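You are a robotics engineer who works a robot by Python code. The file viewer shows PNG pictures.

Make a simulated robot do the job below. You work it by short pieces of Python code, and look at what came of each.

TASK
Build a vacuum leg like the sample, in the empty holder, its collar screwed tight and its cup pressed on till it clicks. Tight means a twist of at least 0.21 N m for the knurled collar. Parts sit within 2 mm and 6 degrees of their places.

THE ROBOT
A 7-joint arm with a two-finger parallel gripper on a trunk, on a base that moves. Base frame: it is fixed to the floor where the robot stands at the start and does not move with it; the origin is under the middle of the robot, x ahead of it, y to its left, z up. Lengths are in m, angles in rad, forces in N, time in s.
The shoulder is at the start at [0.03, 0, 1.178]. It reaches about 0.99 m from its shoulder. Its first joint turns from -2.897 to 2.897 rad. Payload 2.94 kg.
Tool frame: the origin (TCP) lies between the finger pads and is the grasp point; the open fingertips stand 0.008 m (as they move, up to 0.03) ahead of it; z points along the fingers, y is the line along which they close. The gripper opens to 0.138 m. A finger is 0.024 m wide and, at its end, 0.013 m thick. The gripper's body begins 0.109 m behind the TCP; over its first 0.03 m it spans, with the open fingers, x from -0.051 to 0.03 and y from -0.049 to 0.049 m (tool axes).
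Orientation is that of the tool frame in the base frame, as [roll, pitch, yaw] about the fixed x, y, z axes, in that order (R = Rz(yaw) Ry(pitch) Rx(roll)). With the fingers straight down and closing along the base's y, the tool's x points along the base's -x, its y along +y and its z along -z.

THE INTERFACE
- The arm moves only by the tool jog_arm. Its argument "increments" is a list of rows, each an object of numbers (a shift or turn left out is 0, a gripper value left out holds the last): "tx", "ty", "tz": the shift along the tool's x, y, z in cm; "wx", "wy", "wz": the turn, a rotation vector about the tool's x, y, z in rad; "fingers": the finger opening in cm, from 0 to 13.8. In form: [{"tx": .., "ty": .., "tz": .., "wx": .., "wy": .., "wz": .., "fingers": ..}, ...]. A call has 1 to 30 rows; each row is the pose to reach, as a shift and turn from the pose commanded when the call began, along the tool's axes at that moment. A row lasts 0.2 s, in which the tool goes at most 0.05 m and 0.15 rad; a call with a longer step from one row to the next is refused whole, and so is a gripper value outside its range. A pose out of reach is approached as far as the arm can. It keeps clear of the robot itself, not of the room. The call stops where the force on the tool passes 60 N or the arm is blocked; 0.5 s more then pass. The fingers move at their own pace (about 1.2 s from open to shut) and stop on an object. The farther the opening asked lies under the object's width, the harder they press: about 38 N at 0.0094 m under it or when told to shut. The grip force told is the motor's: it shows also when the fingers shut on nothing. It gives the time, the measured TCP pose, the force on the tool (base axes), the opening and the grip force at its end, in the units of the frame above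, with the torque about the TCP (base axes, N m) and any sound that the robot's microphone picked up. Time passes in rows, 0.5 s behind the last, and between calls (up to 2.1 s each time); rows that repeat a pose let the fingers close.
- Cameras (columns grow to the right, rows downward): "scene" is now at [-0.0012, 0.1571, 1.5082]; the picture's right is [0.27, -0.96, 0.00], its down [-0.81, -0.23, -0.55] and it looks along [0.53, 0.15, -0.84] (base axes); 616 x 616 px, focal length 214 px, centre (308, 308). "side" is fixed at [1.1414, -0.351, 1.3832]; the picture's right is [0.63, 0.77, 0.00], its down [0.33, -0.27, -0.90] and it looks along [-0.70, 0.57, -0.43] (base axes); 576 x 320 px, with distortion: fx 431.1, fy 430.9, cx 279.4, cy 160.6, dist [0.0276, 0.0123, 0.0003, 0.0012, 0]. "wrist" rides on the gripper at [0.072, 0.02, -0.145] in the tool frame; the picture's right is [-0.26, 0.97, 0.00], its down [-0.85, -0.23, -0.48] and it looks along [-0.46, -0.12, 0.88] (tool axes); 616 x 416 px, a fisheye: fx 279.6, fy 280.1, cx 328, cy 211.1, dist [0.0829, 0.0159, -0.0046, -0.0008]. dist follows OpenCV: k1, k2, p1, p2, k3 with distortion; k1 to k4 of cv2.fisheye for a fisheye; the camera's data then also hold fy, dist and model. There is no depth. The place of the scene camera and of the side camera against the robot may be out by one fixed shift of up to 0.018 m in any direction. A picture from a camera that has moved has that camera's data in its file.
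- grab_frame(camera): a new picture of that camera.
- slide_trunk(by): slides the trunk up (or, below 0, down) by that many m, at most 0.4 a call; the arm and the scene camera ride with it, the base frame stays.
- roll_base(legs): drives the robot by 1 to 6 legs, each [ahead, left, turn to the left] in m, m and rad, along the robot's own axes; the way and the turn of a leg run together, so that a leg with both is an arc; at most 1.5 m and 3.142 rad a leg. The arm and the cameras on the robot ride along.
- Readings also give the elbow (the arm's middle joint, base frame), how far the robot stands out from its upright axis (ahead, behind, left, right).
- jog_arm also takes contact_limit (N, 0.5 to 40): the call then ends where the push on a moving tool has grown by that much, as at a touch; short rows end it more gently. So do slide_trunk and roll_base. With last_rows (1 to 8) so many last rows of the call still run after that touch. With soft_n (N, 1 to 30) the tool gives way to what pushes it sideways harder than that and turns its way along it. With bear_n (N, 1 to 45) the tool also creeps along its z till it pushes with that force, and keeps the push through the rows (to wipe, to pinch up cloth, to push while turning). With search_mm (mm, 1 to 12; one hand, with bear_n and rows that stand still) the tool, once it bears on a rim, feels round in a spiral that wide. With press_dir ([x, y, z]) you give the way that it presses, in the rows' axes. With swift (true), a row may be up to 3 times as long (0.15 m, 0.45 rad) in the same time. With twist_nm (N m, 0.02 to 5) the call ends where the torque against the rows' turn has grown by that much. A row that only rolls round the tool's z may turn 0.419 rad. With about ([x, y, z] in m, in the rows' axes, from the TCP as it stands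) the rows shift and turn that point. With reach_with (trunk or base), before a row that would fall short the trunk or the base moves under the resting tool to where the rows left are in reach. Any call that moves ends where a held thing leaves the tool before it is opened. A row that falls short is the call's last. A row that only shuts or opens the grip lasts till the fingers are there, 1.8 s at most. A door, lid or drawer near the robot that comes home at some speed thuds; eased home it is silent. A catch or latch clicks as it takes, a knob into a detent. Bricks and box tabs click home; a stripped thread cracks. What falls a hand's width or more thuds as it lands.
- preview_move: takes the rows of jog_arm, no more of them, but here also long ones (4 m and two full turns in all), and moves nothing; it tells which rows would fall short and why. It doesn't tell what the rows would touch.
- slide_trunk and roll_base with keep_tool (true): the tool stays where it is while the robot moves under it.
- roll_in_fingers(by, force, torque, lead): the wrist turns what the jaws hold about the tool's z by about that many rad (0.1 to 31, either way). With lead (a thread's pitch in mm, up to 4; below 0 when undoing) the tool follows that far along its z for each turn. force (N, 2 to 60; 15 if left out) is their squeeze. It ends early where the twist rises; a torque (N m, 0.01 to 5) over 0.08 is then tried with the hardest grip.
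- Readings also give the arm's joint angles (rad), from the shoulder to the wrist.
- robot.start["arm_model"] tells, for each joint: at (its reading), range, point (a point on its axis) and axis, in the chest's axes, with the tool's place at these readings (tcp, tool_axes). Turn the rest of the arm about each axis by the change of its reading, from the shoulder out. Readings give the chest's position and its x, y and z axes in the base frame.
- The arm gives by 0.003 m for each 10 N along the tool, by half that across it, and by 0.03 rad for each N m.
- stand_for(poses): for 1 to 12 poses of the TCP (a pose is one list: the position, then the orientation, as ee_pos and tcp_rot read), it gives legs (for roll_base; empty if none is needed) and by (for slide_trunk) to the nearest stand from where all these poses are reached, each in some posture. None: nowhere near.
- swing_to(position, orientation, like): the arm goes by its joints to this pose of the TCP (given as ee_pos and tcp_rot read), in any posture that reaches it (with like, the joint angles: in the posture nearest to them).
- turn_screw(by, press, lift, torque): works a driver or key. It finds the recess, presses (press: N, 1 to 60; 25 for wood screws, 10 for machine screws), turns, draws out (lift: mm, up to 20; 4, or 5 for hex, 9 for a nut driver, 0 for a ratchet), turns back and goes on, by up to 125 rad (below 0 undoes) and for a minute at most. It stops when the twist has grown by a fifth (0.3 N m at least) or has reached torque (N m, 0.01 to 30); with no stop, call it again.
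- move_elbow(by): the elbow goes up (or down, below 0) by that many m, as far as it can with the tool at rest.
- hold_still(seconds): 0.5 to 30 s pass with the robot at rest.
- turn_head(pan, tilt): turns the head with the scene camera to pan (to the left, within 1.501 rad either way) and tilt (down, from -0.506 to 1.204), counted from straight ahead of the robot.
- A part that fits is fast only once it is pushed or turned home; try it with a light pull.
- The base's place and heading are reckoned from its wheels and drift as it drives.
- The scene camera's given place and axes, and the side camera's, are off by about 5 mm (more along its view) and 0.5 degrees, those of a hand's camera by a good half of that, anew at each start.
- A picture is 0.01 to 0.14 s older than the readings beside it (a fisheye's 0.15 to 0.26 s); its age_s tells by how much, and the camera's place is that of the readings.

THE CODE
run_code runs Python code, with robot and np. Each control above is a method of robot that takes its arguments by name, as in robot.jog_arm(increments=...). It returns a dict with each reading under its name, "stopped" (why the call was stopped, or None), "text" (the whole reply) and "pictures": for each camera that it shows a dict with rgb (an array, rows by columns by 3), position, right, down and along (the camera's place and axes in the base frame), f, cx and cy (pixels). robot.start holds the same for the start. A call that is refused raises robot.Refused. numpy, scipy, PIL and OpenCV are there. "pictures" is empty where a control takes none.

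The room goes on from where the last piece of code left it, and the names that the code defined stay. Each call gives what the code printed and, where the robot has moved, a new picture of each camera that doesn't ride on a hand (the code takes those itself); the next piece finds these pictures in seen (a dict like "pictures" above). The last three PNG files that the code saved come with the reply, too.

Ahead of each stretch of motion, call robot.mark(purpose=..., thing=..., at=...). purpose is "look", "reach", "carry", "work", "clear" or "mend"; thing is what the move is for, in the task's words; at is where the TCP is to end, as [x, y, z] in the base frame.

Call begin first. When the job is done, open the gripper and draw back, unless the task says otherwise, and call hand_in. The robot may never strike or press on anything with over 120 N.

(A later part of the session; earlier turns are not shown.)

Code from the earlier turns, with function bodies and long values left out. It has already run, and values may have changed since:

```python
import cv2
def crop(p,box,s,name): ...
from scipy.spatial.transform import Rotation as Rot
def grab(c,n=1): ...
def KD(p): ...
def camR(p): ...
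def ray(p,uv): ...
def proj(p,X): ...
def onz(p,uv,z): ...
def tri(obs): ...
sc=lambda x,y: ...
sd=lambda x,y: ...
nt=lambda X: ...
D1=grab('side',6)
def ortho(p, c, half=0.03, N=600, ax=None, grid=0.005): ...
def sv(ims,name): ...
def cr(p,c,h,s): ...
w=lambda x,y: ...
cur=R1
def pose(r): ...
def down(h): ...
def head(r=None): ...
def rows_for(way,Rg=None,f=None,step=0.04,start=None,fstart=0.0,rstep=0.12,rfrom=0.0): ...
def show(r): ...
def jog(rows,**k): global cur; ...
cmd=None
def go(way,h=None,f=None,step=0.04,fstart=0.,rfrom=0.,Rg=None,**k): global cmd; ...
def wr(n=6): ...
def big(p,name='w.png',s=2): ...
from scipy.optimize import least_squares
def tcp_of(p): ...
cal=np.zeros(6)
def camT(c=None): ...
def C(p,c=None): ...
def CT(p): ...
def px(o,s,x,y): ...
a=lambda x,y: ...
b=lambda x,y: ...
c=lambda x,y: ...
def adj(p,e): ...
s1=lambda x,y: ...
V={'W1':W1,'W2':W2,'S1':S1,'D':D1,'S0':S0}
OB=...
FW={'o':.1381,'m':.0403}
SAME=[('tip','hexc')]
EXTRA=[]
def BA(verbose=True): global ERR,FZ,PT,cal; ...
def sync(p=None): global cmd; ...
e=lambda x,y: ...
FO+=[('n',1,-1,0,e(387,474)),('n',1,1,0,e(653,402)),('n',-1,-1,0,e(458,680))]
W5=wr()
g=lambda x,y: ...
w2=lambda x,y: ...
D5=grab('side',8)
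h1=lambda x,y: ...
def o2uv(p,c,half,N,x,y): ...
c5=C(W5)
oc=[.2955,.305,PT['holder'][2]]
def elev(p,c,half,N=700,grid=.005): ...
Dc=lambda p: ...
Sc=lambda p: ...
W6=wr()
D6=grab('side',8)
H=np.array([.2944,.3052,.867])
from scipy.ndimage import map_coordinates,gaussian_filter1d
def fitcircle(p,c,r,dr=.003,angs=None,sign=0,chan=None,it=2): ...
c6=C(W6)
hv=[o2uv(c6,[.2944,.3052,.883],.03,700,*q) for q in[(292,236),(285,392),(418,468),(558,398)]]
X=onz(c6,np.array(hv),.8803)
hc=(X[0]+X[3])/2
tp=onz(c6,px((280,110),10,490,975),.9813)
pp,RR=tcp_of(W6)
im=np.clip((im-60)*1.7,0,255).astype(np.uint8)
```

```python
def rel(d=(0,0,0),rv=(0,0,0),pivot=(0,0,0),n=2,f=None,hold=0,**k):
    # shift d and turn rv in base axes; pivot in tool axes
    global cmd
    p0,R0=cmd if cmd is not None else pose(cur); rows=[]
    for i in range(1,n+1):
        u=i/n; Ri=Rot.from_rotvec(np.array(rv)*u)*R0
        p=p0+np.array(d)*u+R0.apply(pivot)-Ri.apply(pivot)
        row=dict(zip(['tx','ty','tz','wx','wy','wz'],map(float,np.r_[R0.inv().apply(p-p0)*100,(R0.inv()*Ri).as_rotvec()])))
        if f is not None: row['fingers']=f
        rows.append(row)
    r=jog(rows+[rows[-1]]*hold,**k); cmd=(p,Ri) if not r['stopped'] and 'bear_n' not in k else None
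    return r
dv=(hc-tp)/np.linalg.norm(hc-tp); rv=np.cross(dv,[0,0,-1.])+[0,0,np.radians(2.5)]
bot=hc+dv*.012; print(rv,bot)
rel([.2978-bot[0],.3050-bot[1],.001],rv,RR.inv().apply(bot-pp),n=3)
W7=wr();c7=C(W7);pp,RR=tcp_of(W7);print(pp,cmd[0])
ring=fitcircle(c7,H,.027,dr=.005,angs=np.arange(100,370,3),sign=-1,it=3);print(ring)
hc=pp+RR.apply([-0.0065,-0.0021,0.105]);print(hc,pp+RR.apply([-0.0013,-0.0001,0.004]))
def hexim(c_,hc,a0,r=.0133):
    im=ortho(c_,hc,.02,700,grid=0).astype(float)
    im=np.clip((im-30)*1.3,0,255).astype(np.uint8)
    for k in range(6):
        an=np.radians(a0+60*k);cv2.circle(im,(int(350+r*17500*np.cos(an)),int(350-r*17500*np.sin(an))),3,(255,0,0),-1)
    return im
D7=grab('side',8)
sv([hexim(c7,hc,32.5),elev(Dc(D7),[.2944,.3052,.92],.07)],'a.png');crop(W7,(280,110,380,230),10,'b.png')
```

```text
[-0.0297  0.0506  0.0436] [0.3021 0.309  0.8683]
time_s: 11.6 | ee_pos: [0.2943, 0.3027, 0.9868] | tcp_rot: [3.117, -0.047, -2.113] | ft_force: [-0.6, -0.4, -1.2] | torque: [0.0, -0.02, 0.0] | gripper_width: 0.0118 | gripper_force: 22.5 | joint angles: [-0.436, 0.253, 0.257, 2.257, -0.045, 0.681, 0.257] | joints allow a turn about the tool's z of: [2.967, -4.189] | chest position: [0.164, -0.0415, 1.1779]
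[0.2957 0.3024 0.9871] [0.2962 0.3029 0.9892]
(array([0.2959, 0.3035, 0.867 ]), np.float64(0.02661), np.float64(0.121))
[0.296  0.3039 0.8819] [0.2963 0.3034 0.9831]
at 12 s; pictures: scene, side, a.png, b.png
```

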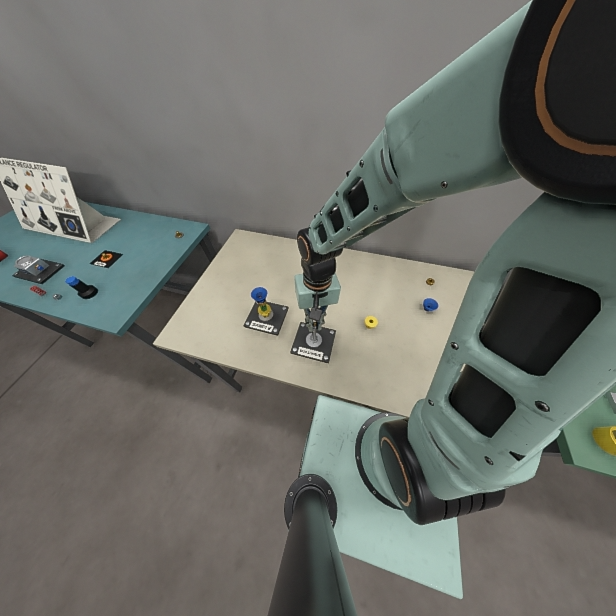

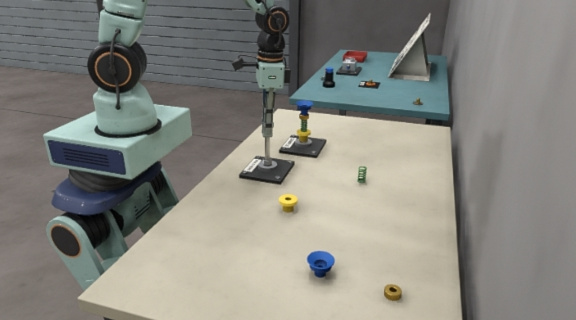

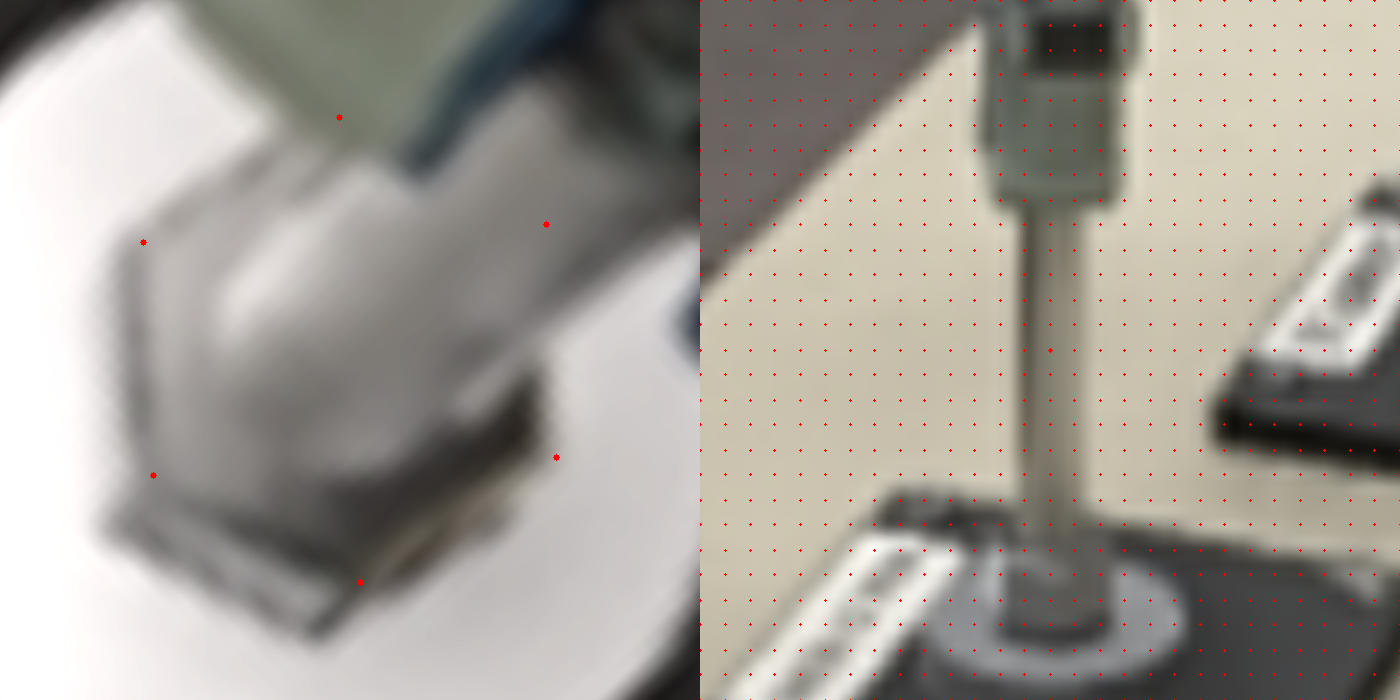

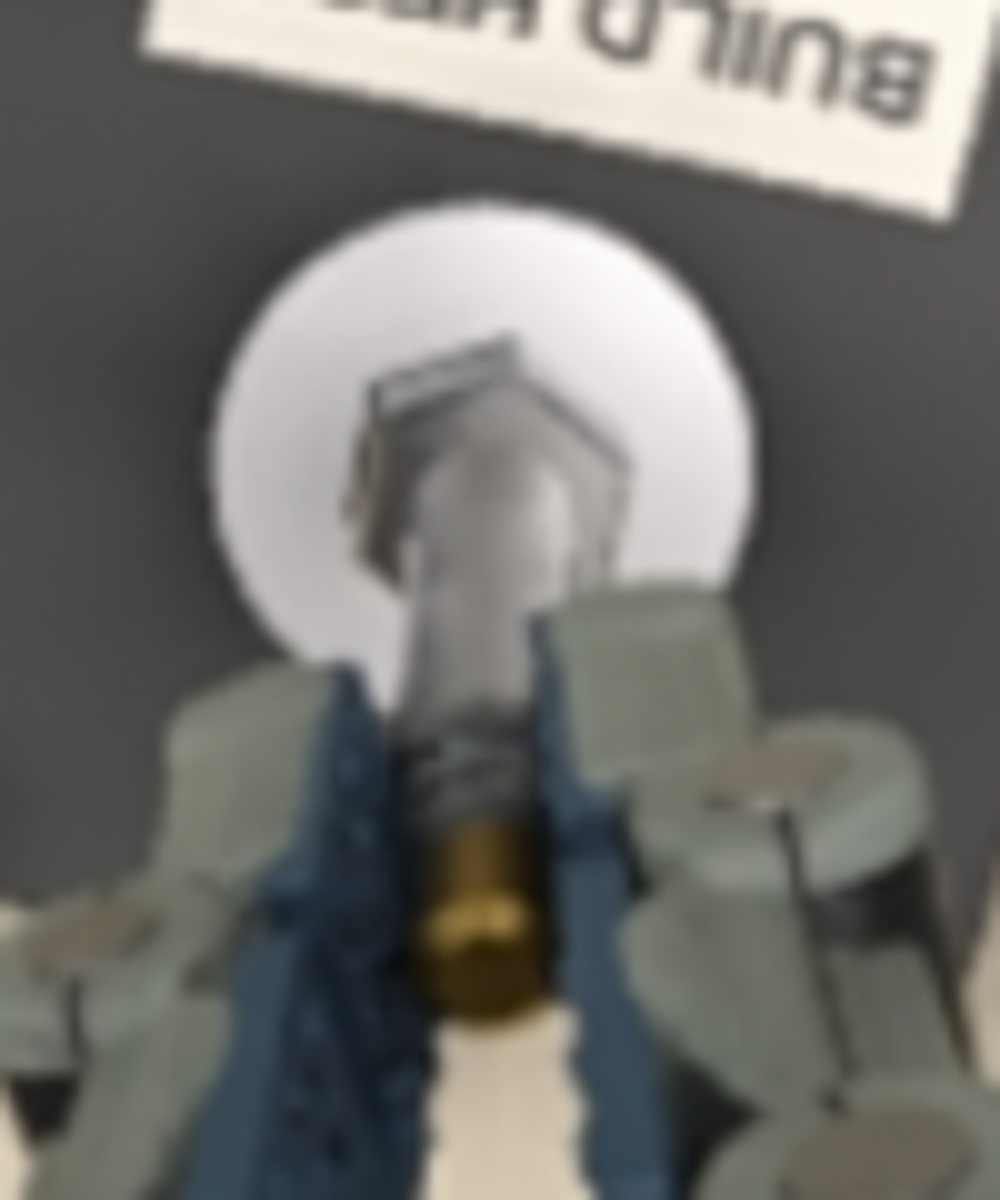

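```python
robot.mark(purpose='carry',thing='stem into the empty holder',at=[0.295,0.303,0.971])
rel([0.0005,-0.0003,-0.019],n=7,contact_limit=5)
W8=wr();c8=C(W8);pp,RR=tcp_of(W8);print(pp)
D8=grab('side',8)
sv([cr(W8,(330,170),50,7),elev(Dc(D8),[.2944,.3052,.92],.07)],'a.png')
```

```text
time_s: 13.4 | ee_pos: [0.296, 0.3043, 0.9743] | tcp_rot: [3.117, -0.047, -2.113] | ft_force: [-0.3, -0.7, -1.7] | torque: [-0.02, -0.07, 0.0] | gripper_width: 0.0118 | gripper_force: 22.8 | joint angles: [-0.445, 0.284, 0.25, 2.264, -0.061, 0.644, 0.269] | joints allow a turn about the tool's z of: [3.84, -4.189] | chest position: [0.1641, -0.0415, 1.1779] | stopped in row 7: the force on the tool changed by as much as was asked; the commanded pose now lies on the row's line, as far along as the tool got
[0.2972 0.3035 0.9735]
crop origin 280 120 scale 7
at 13 s; pictures: scene, side, a.png
```

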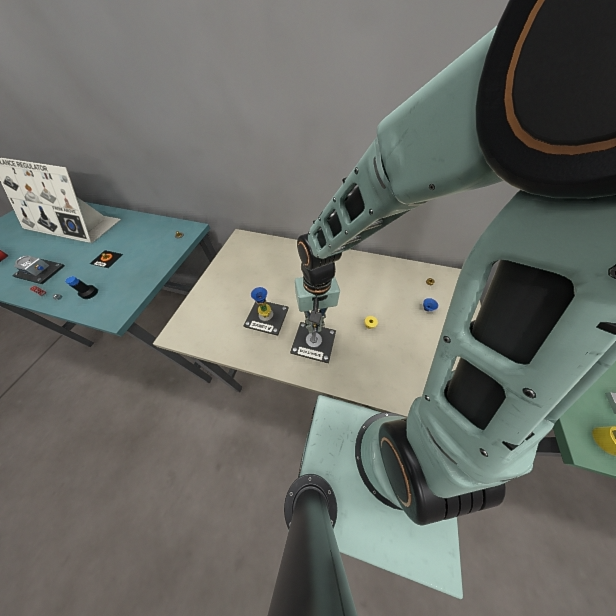

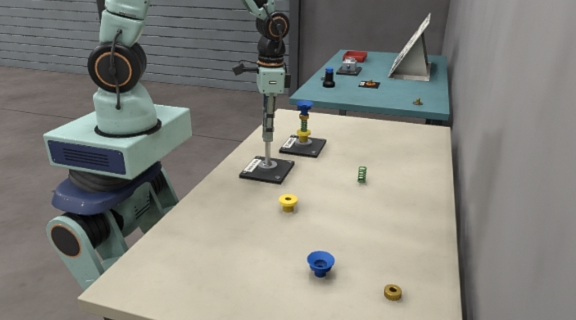

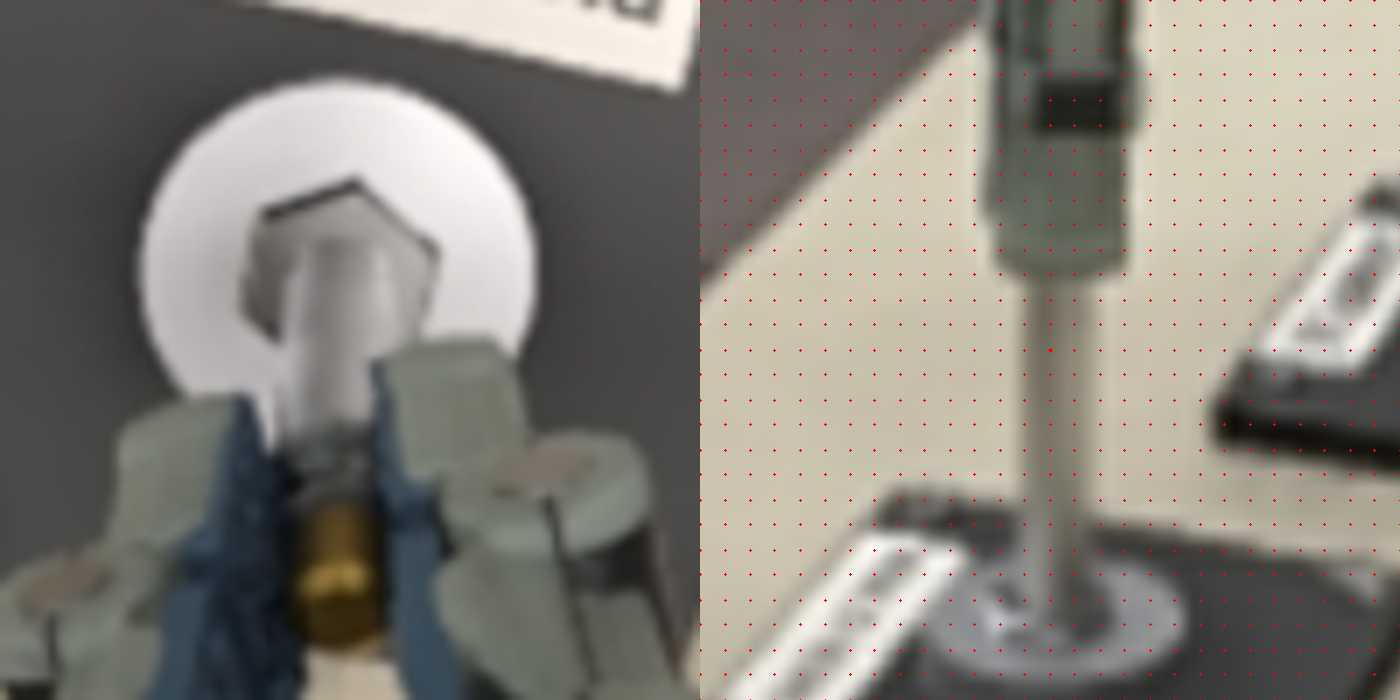

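```python
def est(p):
    a,b=tcp_of(p); return (a+np.array(p['r']['ee_pos']))/2,b
cmd=est(W8)
robot.mark(purpose='clear',thing='stem',at=[0.297,0.304,1.02])
jog([{'fingers':3.0}])
W9=wr();D9=grab('side',8)
robot.mark(purpose='reach',thing='yellow bush',at=[0.4857,0.2185,0.89])
go([[0.297,0.304,1.035],[0.4857,0.2185,1.01],[0.4857,0.2185,0.925]],h=56.5,f=6.4,step=0.045,rfrom=0.15)
W10=wr();print(tcp_of(W10)[0]);big(W10)
sv([cr(W9,(330,170),50,7),elev(Dc(D9),[.2944,.3052,.92],.07)],'a.png')
```

```text
time_s: 13.9 | ee_pos: [0.2961, 0.3044, 0.9744] | tcp_rot: [3.116, -0.055, -2.112] | ft_force: [-0.6, 0.5, 0.0] | mean force: [-0.1, -0.08, -0.22] | torque: [0.01, -0.03, -0.01] | gripper_width: 0.0299 | gripper_force: 0.1 | joint angles: [-0.442, 0.29, 0.251, 2.255, -0.056, 0.654, 0.264] | joints allow a turn about the tool's z of: [3.84, -4.189] | chest position: [0.1641, -0.0415, 1.1779]
time_s: 16.3 | ee_pos: [0.4818, 0.2167, 0.9247] | tcp_rot: [3.14, -0.005, -2.151] | ft_force: [-0.7, 0.7, 0.1] | torque: [0.0, 0.01, 0.01] | gripper_width: 0.0639 | gripper_force: 0.1 | joint angles: [-0.08, 0.443, 0.058, 2.204, -0.051, 0.501, -0.253] | joints allow a turn about the tool's z of: [4.363, -3.665] | chest position: [0.1642, -0.0414, 1.1779]
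[0.4825 0.2182 0.9252]
crop origin 280 120 scale 7
at 16 s; pictures: scene, side, w.png, a.png
```

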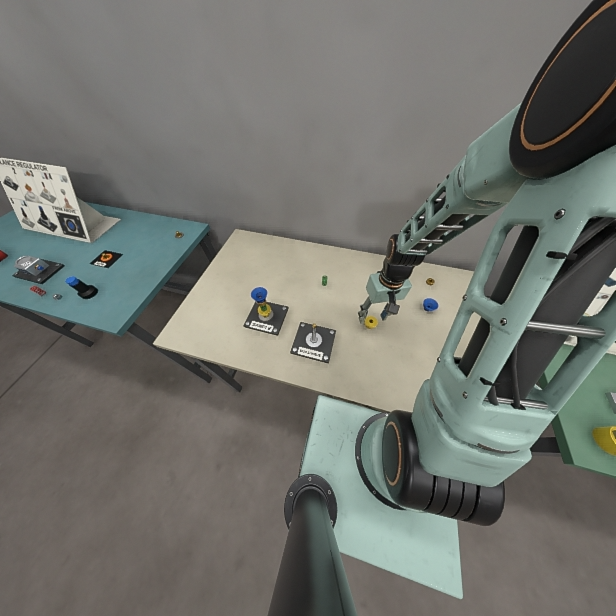

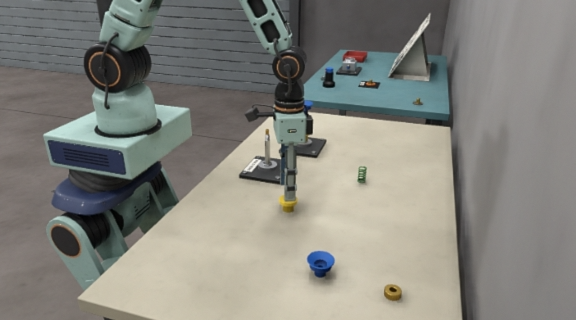

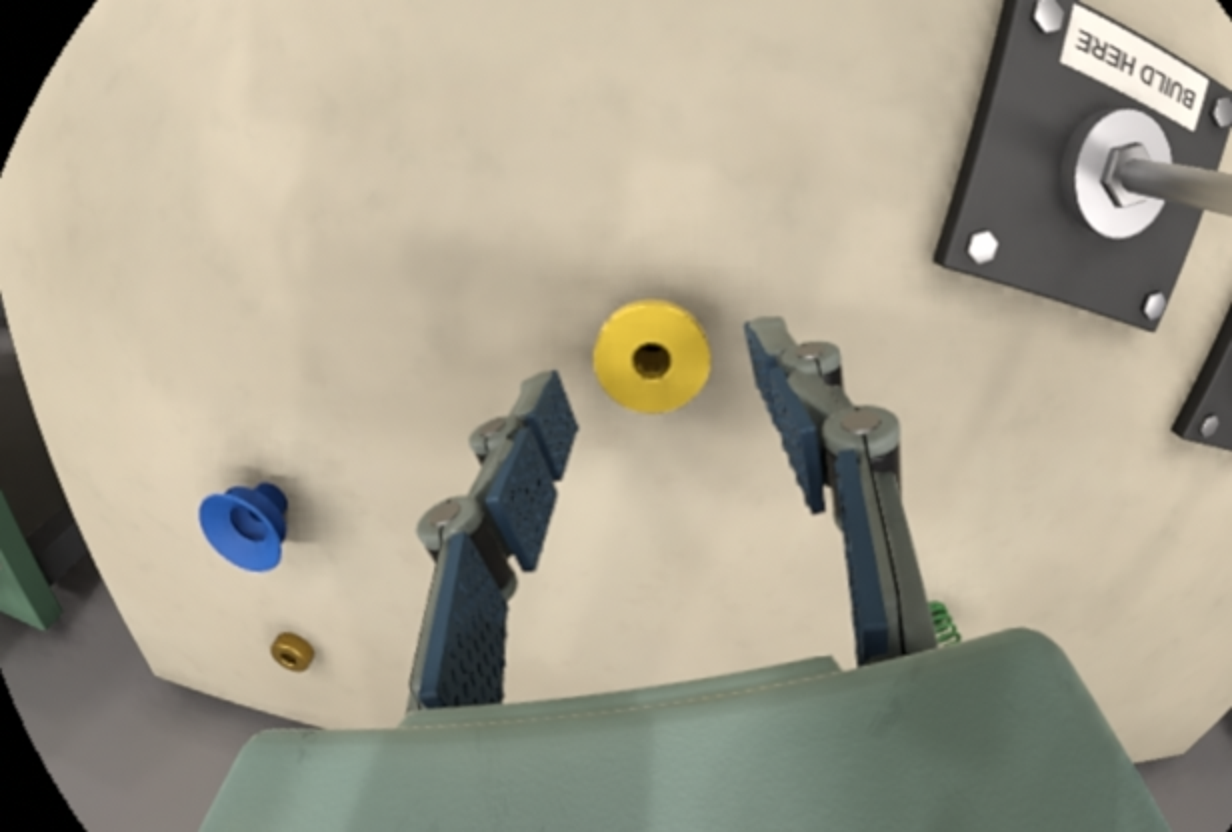

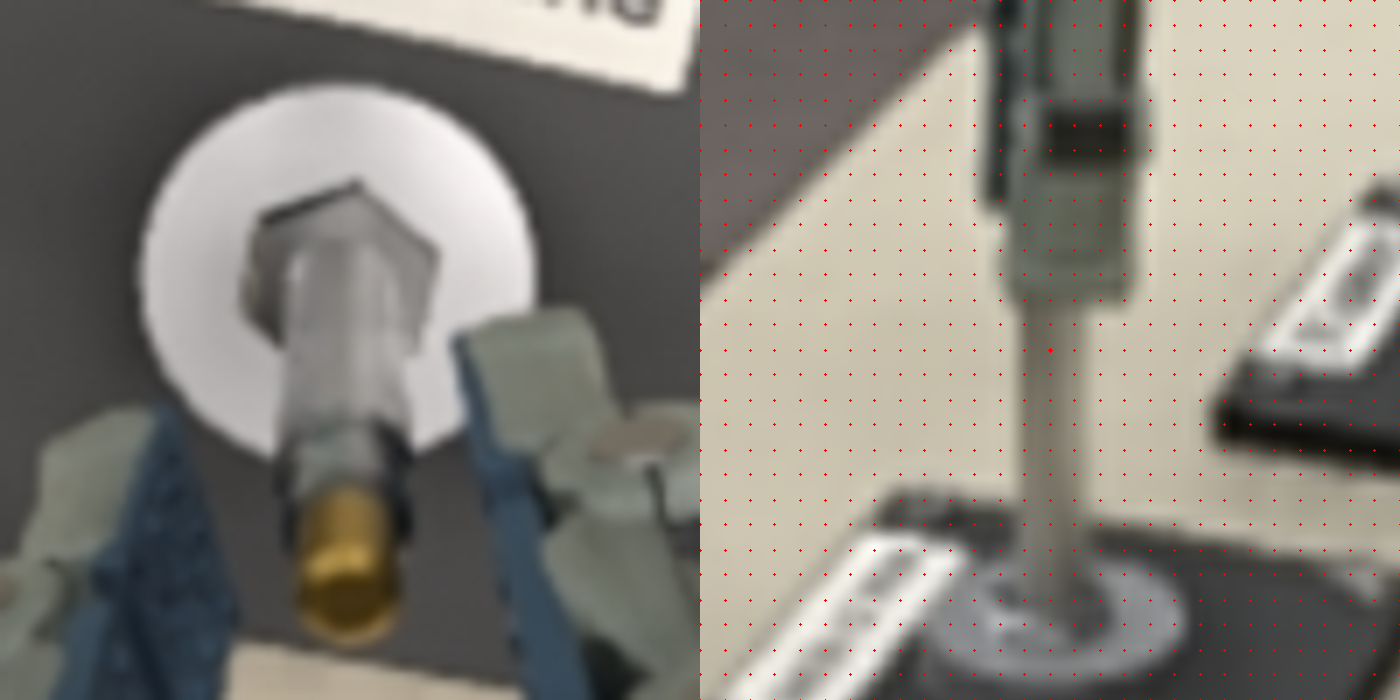

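```python
import inspect
c10=C(W10);pp,RR=tcp_of(W10)
YB=[.5,.5,-1]
X=onz(c10,w2(651,360),.8748)
fl=fitcircle(c10,X,.022,sign=-1,chan=YB,angs=np.arange(-25,140,3));ho=fitcircle(c10,X,.007,dr=.002,sign=1);print(fl,ho,pp)
V['W10']=W10;V['W9']=W9
OB['bush'].append(('W10',tuple(proj(c10,ho[0]))))
OB['sFR'].append(('W10',w2(983,246)));OB['sFL'].append(('W10',w2(1155,305)));OB['sNR'].append(('W10',w2(1048,14)))
OB['cup'].append(('W10',w2(241,532)));OB['collar'].append(('W10',w2(288,657)));OB['corner'].append(('W10',w2(156,675)))
for k in('W5','W9','W10'):
    q=C(V[k]);rg=fitcircle(q,H,.027,dr=.005,angs=np.arange(100,370,3) if k!='W10' else np.arange(-150,130,3),sign=-1,it=3);print(rg)
    OB['holder'].append((k,tuple(proj(q,rg[0]))))
OB['tip2']=[('W9',px((280,120),7,349,603)),('D',tuple(proj(Dc(D9),[.2944,.3052,.9705])))]
D10=grab('side',8);S10=grab('scene',8)
sv([cr(D10,(268,140),25,14),cr(S10,(314,333),25,14)],'a.png');crop(W10,(255,135,405,235),9,'b.png')
```

```text
(array([0.486 , 0.2188, 0.8748]), np.float64(0.02183), np.float64(0.059)) (array([0.4861, 0.2186, 0.8748]), np.float64(0.0072), np.float64(0.101)) [0.4825 0.2182 0.9252]
(array([0.2944, 0.3052, 0.867 ]), np.float64(0.02646), np.float64(0.112))
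(array([0.2963, 0.3047, 0.867 ]), np.float64(0.02651), np.float64(0.121))
(array([0.2954, 0.3057, 0.867 ]), np.float64(0.02639), np.float64(0.121))
crop origin 243 115 scale 14
crop origin 289 308 scale 14
at 16 s; pictures: a.png, b.png
```

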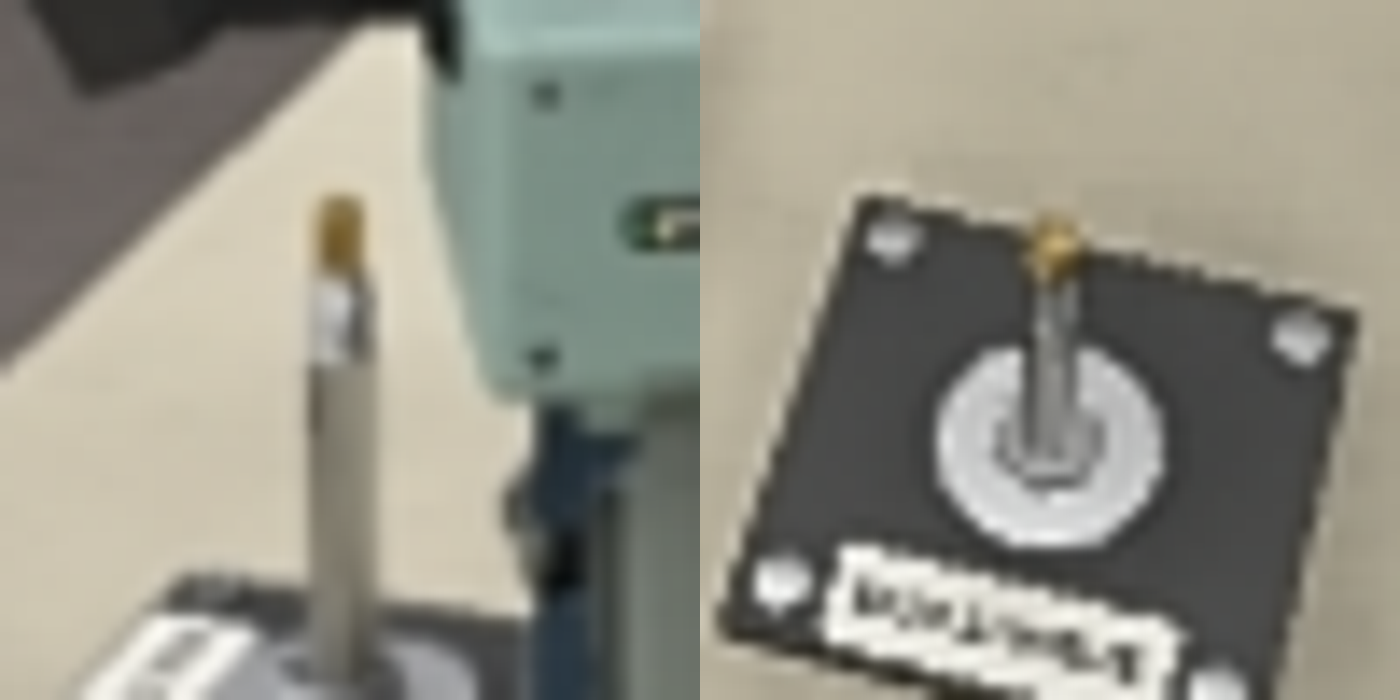

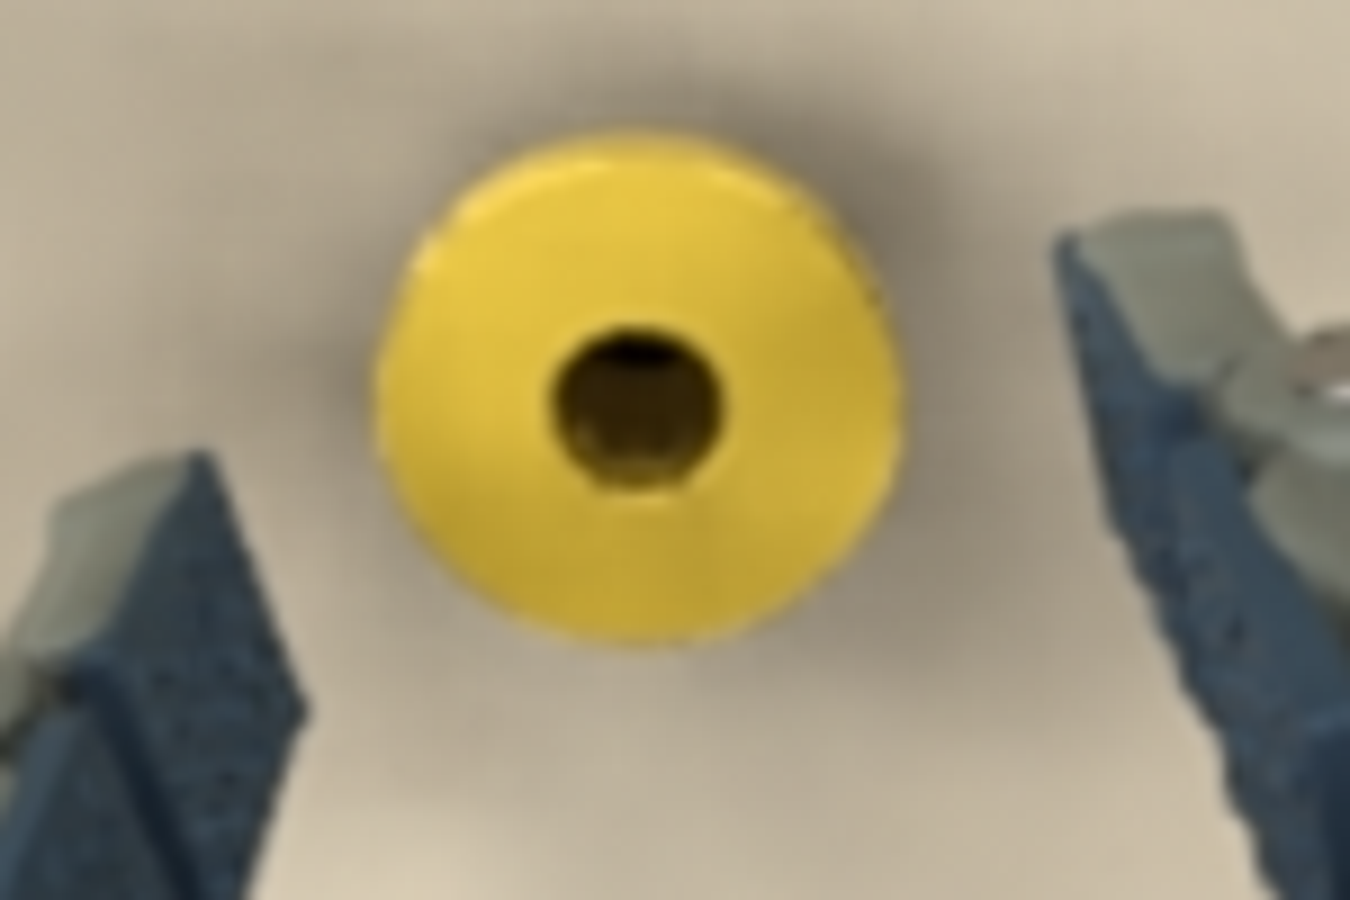

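```python
OB['tip2']=[('W9',px((280,120),7,349,603)),('D',px((243,115),14,339,202)),('S1',px((289,308),14,1054-700,231))]
k9=lambda x,y:px((255,135),9,x,y)
FW['p']=.0639;FO+=[('p',1,-1,0,k9(211,450)),('p',-1,-1,0,k9(313,712)),('p',1,1,0,k9(1051,241)),('p',-1,1,0,k9(1108,524))]
sync(W10)
go([[0.486,0.2187,0.888]],h=56.5,f=5.4,step=0.02)
W11=wr();c11=C(W11);pp,RR=tcp_of(W11)
fl=fitcircle(c11,[.486,.2187,.8748],.022,sign=-1,chan=YB,angs=np.arange(-15,120,3));ho=fitcircle(c11,fl[0],.007,dr=.002,sign=1);off=RR.inv().apply(ho[0]-pp);print(fl,ho,pp,off)
if np.abs(off[:2]).max()<.0025:
    jog([{'fingers':3.5}])
    W12=wr();sv([cr(W11,(328,195),70,5),cr(W12,(328,195),70,5)],'a.png')
```

```text
time_s: 17.4 | ee_pos: [0.4865, 0.2184, 0.888] | tcp_rot: [3.141, -0.006, -2.159] | ft_force: [0.4, 0.1, 0.3] | torque: [-0.01, 0.01, 0.04] | gripper_width: 0.0541 | gripper_force: 0.2 | joint angles: [-0.086, 0.545, 0.045, 2.192, -0.059, 0.412, -0.243] | joints allow a turn about the tool's z of: [4.363, -3.665] | chest position: [0.164, -0.0416, 1.1779]
(array([0.489 , 0.2197, 0.8748]), np.float64(0.02199), np.float64(0.07)) (array([0.489 , 0.2193, 0.8748]), np.float64(0.00754), np.float64(0.101)) [0.4897 0.2188 0.8887] [-0.0001  0.0008  0.0139]
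time_s: 18.5 | ee_pos: [0.4866, 0.2184, 0.888] | tcp_rot: [-3.141, -0.006, -2.159] | ft_force: [0.0, -0.5, 0.4] | mean force: [-0.14, 0.05, -0.08] | torque: [0.02, -0.01, 0.0] | gripper_width: 0.0425 | gripper_force: 22.8 | joint angles: [-0.086, 0.545, 0.044, 2.192, -0.059, 0.41, -0.241] | joints allow a turn about the tool's z of: [4.363, -3.665] | chest position: [0.1641, -0.0415, 1.1779]
crop origin 258 125 scale 5
crop origin 258 125 scale 5
at 19 s; pictures: scene, side, a.png
```

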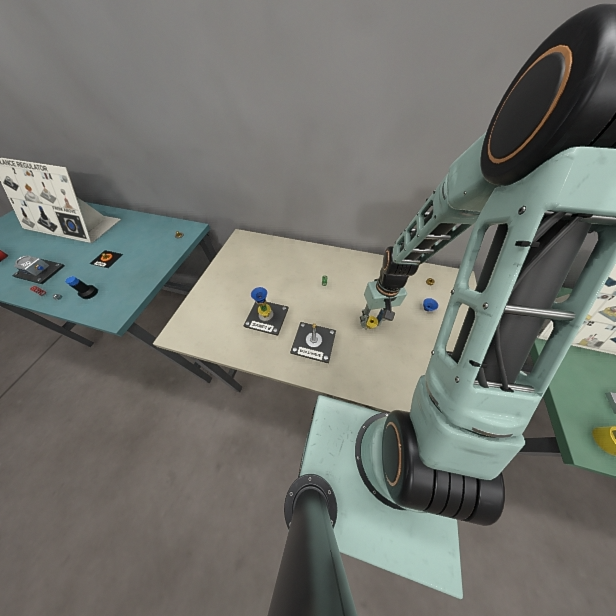

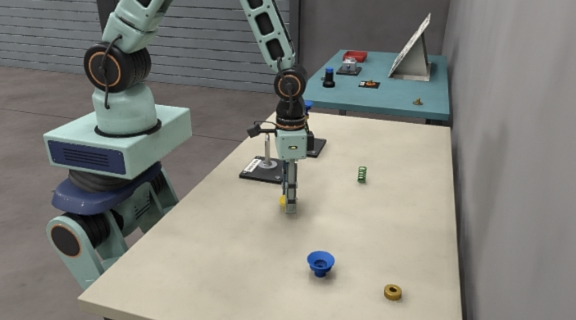

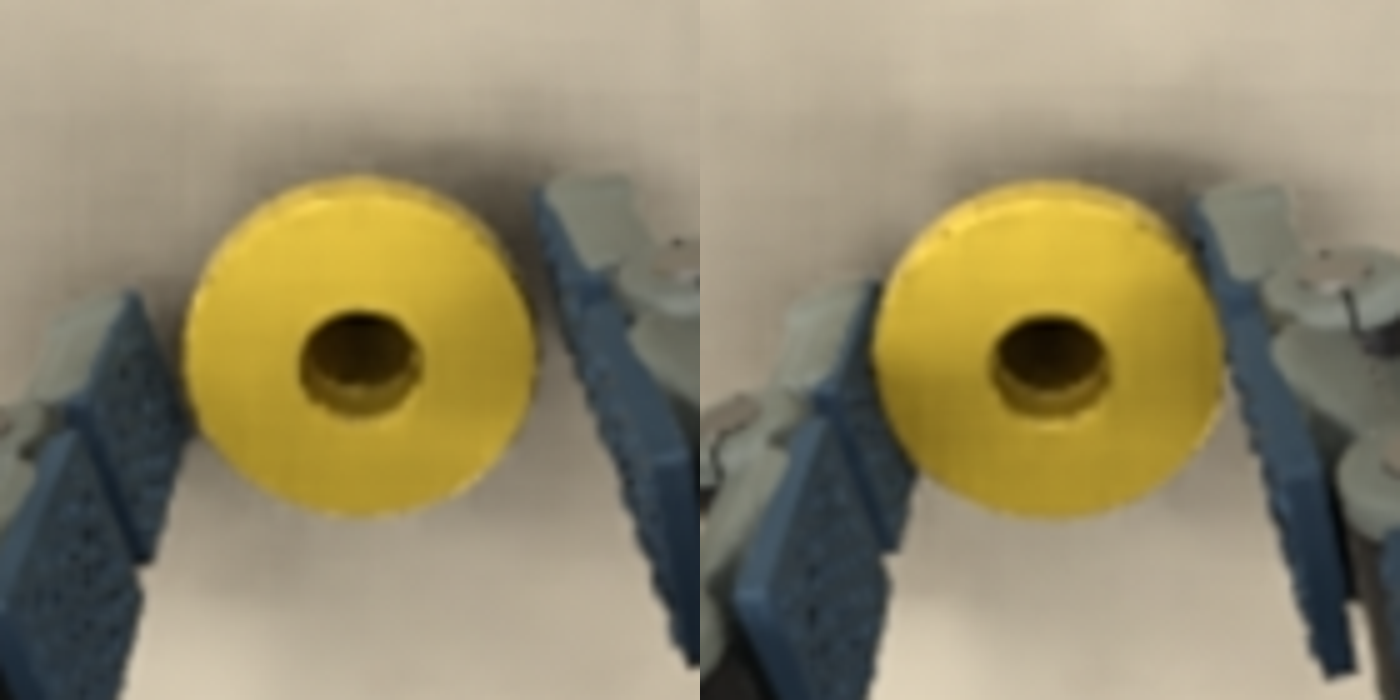

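```python
robot.mark(purpose='carry',thing='yellow bush onto the stem',at=[0.295,0.305,0.91])
go([[0.486,0.2187,1.03],[0.295,0.305,1.07],[0.295,0.305,1.025]],h=56.5,step=0.04)
W13=wr();D13=grab('side',8);print(tcp_of(W13)[0])
sv([cr(W13,(328,170),70,6),elev(Dc(D13),[.2944,.3052,.95],.084,840)],'a.png')
```

```text
time_s: 21.3 | ee_pos: [0.2983, 0.3064, 1.0245] | tcp_rot: [-3.138, -0.003, -2.157] | ft_force: [-0.4, 0.3, -1.2] | torque: [0.01, -0.03, -0.01] | gripper_width: 0.0425 | gripper_force: 23.5 | joint angles: [-0.421, 0.154, 0.295, 2.246, -0.07, 0.754, 0.342] | joints allow a turn about the tool's z of: [2.618, -4.363] | chest position: [0.1642, -0.0414, 1.1779]
[0.2977 0.3057 1.0239]
crop origin 258 100 scale 6
at 21 s; pictures: scene, side, a.png
```

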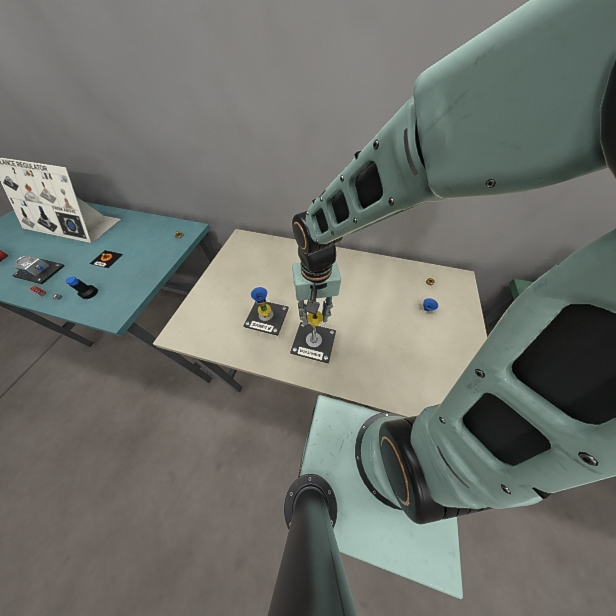

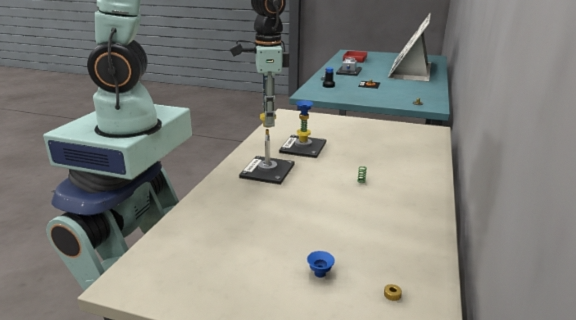

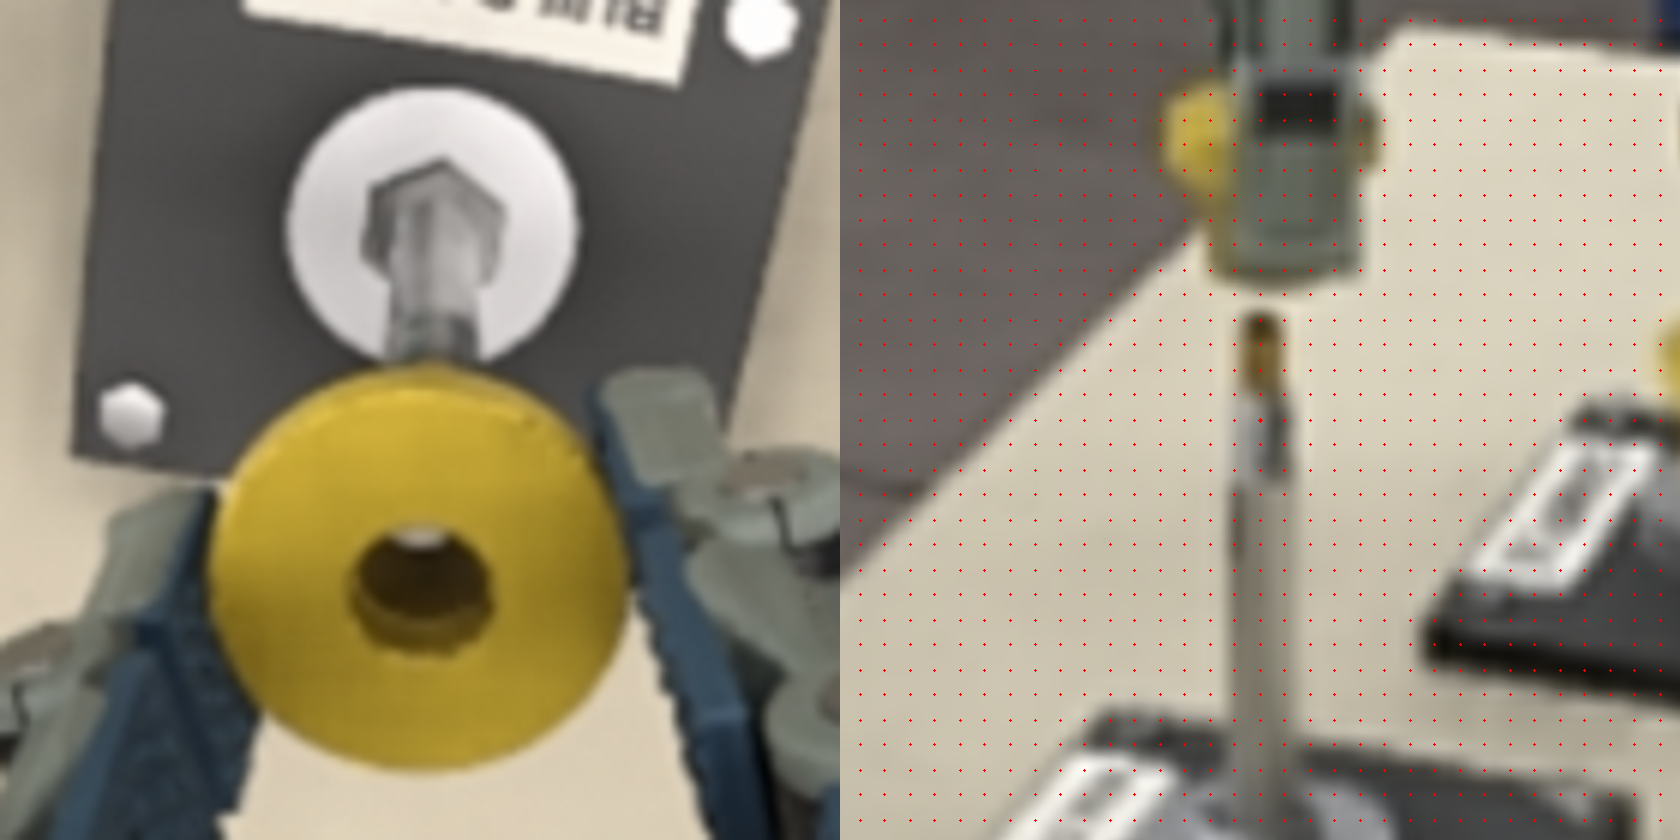

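```python
def BA(verbose=True):
    global cal,PT,ERR,FZ
    names=list(OB); vs=list(V); fs=list(FW)
    X0=[tri([(C(V[v]) if v[0]=='W' else V[v],uv) for v,uv in OB[k]])[0] for k in names]
    x0=np.r_[cal,np.zeros(6*len(vs)),np.ravel(X0),[.02]*len(fs),.032,.012,0,0]
    def un(x):
        i=6+6*len(vs); j=i+3*len(names)
        return x[:6],dict(zip(vs,x[6:i].reshape(-1,6))),dict(zip(names,x[i:j].reshape(-1,3))),dict(zip(fs,x[j:j+len(fs)])),x[-4:]
    def res(x,pr=False):
        c_,E,PT,FZ,(L,hw,dy0,dy1)=un(x); out=[c_[:3]/.003,c_[3:]/.005]
        cams={v:adj(C(V[v],c_) if v[0]=='W' else V[v],E[v]) for v in vs}
        for v in vs: out.append(E[v]/(np.r_[.0012,.0012,.0008,[.0015]*3] if v[0]=='W' else np.r_[[.012]*3,[.01]*3]))
        for k in names:
            for v,uv in OB[k]:
                e=proj(cams[v],PT[k])-uv; out.append(e/.3)
                if pr and np.abs(e).max()>.6: print(k,v,e)
        q=camT(c_)
        for k,sx,sy,top,uv in FO:
            e=proj(q,[sx*hw,sy*(FW[k]/2+(dy1 if top else dy0)),FZ[k]-top*L])-uv; out.append(e/.6)
        out.append([(FZ['o']-.008)/.001,(hw-.012)/.0005,dy0/.0007,dy1/.0007])
        for a_,b_ in SAME: out.append((PT[a_]-PT[b_])[:2]/.0003)
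        for f in EXTRA: out.append(f(q,cams,PT))
        return np.concatenate(out)
    s=least_squares(res,x0,x_scale=.001,loss='soft_l1',f_scale=2,max_nfev=25)
    cal,ERR,PT,FZ,rest=un(s.x); sdv=np.sqrt(np.diag(np.linalg.inv(s.jac.T@s.jac)))
    res(s.x,verbose)
    print('cal',cal,'sd',sdv[:6],'cost',s.cost,{k:round(v,4) for k,v in FZ.items()},rest)
    for k in names: print(k,PT[k],un(sdv)[2][k])
    if verbose:
        for v in vs: print(v,ERR[v])
SAME.append(('tip2','holder'))
EXTRA.append(lambda q,cams,PT:np.diff([PT[k][2] for k in('sFL','sFR','sNL','sNR')])/.0002)
uv12=proj(CT(W12),fitcircle(CT(W12),[0,0,.014],.0075,dr=.002,sign=1)[0]);uv4=e(546,938)
EXTRA.append(lambda q,cams,PT:np.array([onz(q,uv12,.014)[1],onz(q,uv4,-.035)[1]])/.0002)
V['W13']=W13;V['W11']=W11
m=lambda x,y:px((258,100),6,x,y)
OB['sFR'].append(('W13',m(132,414)));OB['sNL'].append(('W13',m(762,24)))
q=C(W13);OB['holder'].append(('W13',tuple(proj(q,fitcircle(q,H,.027,dr=.005,angs=np.arange(90,380,3),sign=-1,it=3)[0]))))
OB['bush'].append(('W11',tuple(proj(c11,ho[0]))))
BA()
H=PT['holder'].copy()
for W in(W12,W13):
    q=CT(W);print(fitcircle(q,[0,0,.014],.0075,dr=.002,sign=1),fitcircle(q,[0,0,.014],.022,sign=-1,chan=YB,angs=np.arange(110,280,3)))
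q=adj(C(W13),ERR['W13']);z=q['position'][2]-(.145-cal[2])-.014
bh=fitcircle(q,onz(q,m(421,590),z),.0075,dr=.002,sign=1);print(bh,PT['tip2']-bh[0],tcp_of(W13)[1].apply([0,0,1]))
```

```text
cal [ 0.0026  0.0009  0.0009  0.0069 -0.0034 -0.0025] sd [0.0005 0.0003 0.0009 0.0015 0.0025 0.0015] cost 45.345868554584264 {'o': np.float64(0.0087), 'm': np.float64(0.0299), 'n': np.float64(0.0304), 'p': np.float64(0.0291)} [0.032  0.0117 0.0002 0.0016]
tip [ 0.7038 -0.003   0.9589] [0.0011 0.0007 0.0015]
cup [0.6977 0.1165 0.8782] [0.001  0.0007 0.0014]
collar [0.8192 0.1754 0.8596] [0.0014 0.0009 0.0016]
bush [0.486  0.2178 0.8751] [0.0007 0.0006 0.0013]
hexv [ 0.6898 -0.0038  0.8633] [0.0014 0.0007 0.0037]
hexc [ 0.7039 -0.003   0.8597] [0.0011 0.0007 0.0023]
holder [0.2956 0.3049 0.8673] [0.0007 0.0008 0.0014]
sFL [0.3074 0.3742 0.8603] [0.0008 0.001  0.0014]
sFR [0.3631 0.2857 0.8604] [0.0007 0.0007 0.0014]
scup [0.2366 0.4925 0.9905] [0.0009 0.0017 0.0014]
corner [1.0166 0.0822 0.8458] [0.0026 0.0011 0.0021]
sNL [0.2278 0.3241 0.8603] [0.0008 0.0009 0.0014]
sNR [0.2835 0.2354 0.8602] [0.0007 0.0007 0.0014]
v210 [0.2837 0.297  0.868 ] [0.0008 0.0008 0.0016]
v150 [0.2834 0.3114 0.8671] [0.0008 0.0009 0.0016]
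v270 [0.2962 0.291  0.8676] [0.0007 0.0008 0.0016]
tip2 [0.2956 0.3051 0.9712] [0.0007 0.0008 0.0014]
W1 [ 0.0002  0.0005 -0.0003  0.0005 -0.0017  0.    ]
W2 [ 0.0003  0.0001  0.     -0.0009  0.0032  0.0013]
S1 [ 0.0022  0.0078  0.0117 -0.0035  0.0049 -0.0093]
D [ 0.0069 -0.0032  0.008   0.002  -0.0023 -0.0008]
S0 [ 0.0021  0.0011  0.0095  0.0085 -0.0006 -0.0123]
W3 [-0.0005 -0.0007 -0.0007 -0.     -0.0001 -0.0001]
W5 [ 0.0015  0.0002  0.0002 -0.0001 -0.0002 -0.001 ]
W10 [-0.     -0.0005  0.0007 -0.0003 -0.001   0.0004]
W9 [-0.0002  0.0003 -0.0002  0.0006  0.0001  0.    ]
W13 [ 0.0005  0.001   0.0006  0.0005 -0.0005  0.0005]
W11 [-0.0022 -0.001  -0.0004 -0.0003  0.0005  0.    ]
(array([ 0.0001, -0.0003,  0.014 ]), np.float64(0.00743), np.float64(0.099)) (array([ 0.0001, -0.0002,  0.014 ]), np.float64(0.02218), np.float64(0.075))
(array([-0.0002, -0.0003,  0.014 ]), np.float64(0.00754), np.float64(0.247)) (array([ 0.0002, -0.0003,  0.014 ]), np.float64(0.02214), np.float64(0.073))
(array([0.2985, 0.3067, 1.0107]), np.float64(0.00752), np.float64(0.244)) [-0.0029 -0.0016 -0.0395] [ 0.0003 -0.0044 -1.    ]
at 21 s; pictures: none, as the robot has not moved
```

```python
def relpath(ds,f=None,**k):
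    global cmd
    p0,R0=cmd; rows=[]
    for d in ds:
        row=dict(zip(['tx','ty','tz'],map(float,R0.inv().apply(d)*100)))
        if f is not None: row['fingers']=f
        rows.append(row)
    r=jog(rows,**k); cmd=(p0+np.array(ds[-1]),R0)
    if r['stopped'] or 'bear_n' in k: cmd=(np.r_[cmd[0][:2],r['ee_pos'][2]],R0)
    return r
cmd=(np.array([.2982,.3065,1.0245]),cmd[1])
relpath([[-.0025,-.0013,-.003],[-.0029,-.0015,-.008],[-.0029,-.0015,-.022],[-.0029,-.0015,-.038]],contact_limit=4)
W14=wr();crop(W14,(280,150,380,240),10,'a.png')
q=C(W14);pp,RR=tcp_of(W14);print(pp,fitcircle(q,H,.0265,dr=.004,angs=np.arange(120,350,3),sign=-1,it=3),pp+RR.apply([.0001,-.0003,.014]))
```

```text
time_s: 23.3 | ee_pos: [0.2941, 0.3056, 0.9877] | tcp_rot: [-3.138, -0.003, -2.157] | ft_force: [0.4, 0.1, -1.2] | torque: [-0.01, 0.0, -0.02] | gripper_width: 0.0425 | gripper_force: 23.0 | joint angles: [-0.443, 0.234, 0.284, 2.285, -0.115, 0.639, 0.393] | joints allow a turn about the tool's z of: [2.793, -4.363] | chest position: [0.1642, -0.0414, 1.1779]
[0.2952 0.3056 0.9871] (array([0.296 , 0.3043, 0.8673]), np.float64(0.02634), np.float64(0.097)) [0.2955 0.3053 0.9731]
at 23 s; pictures: scene, side, a.png
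```

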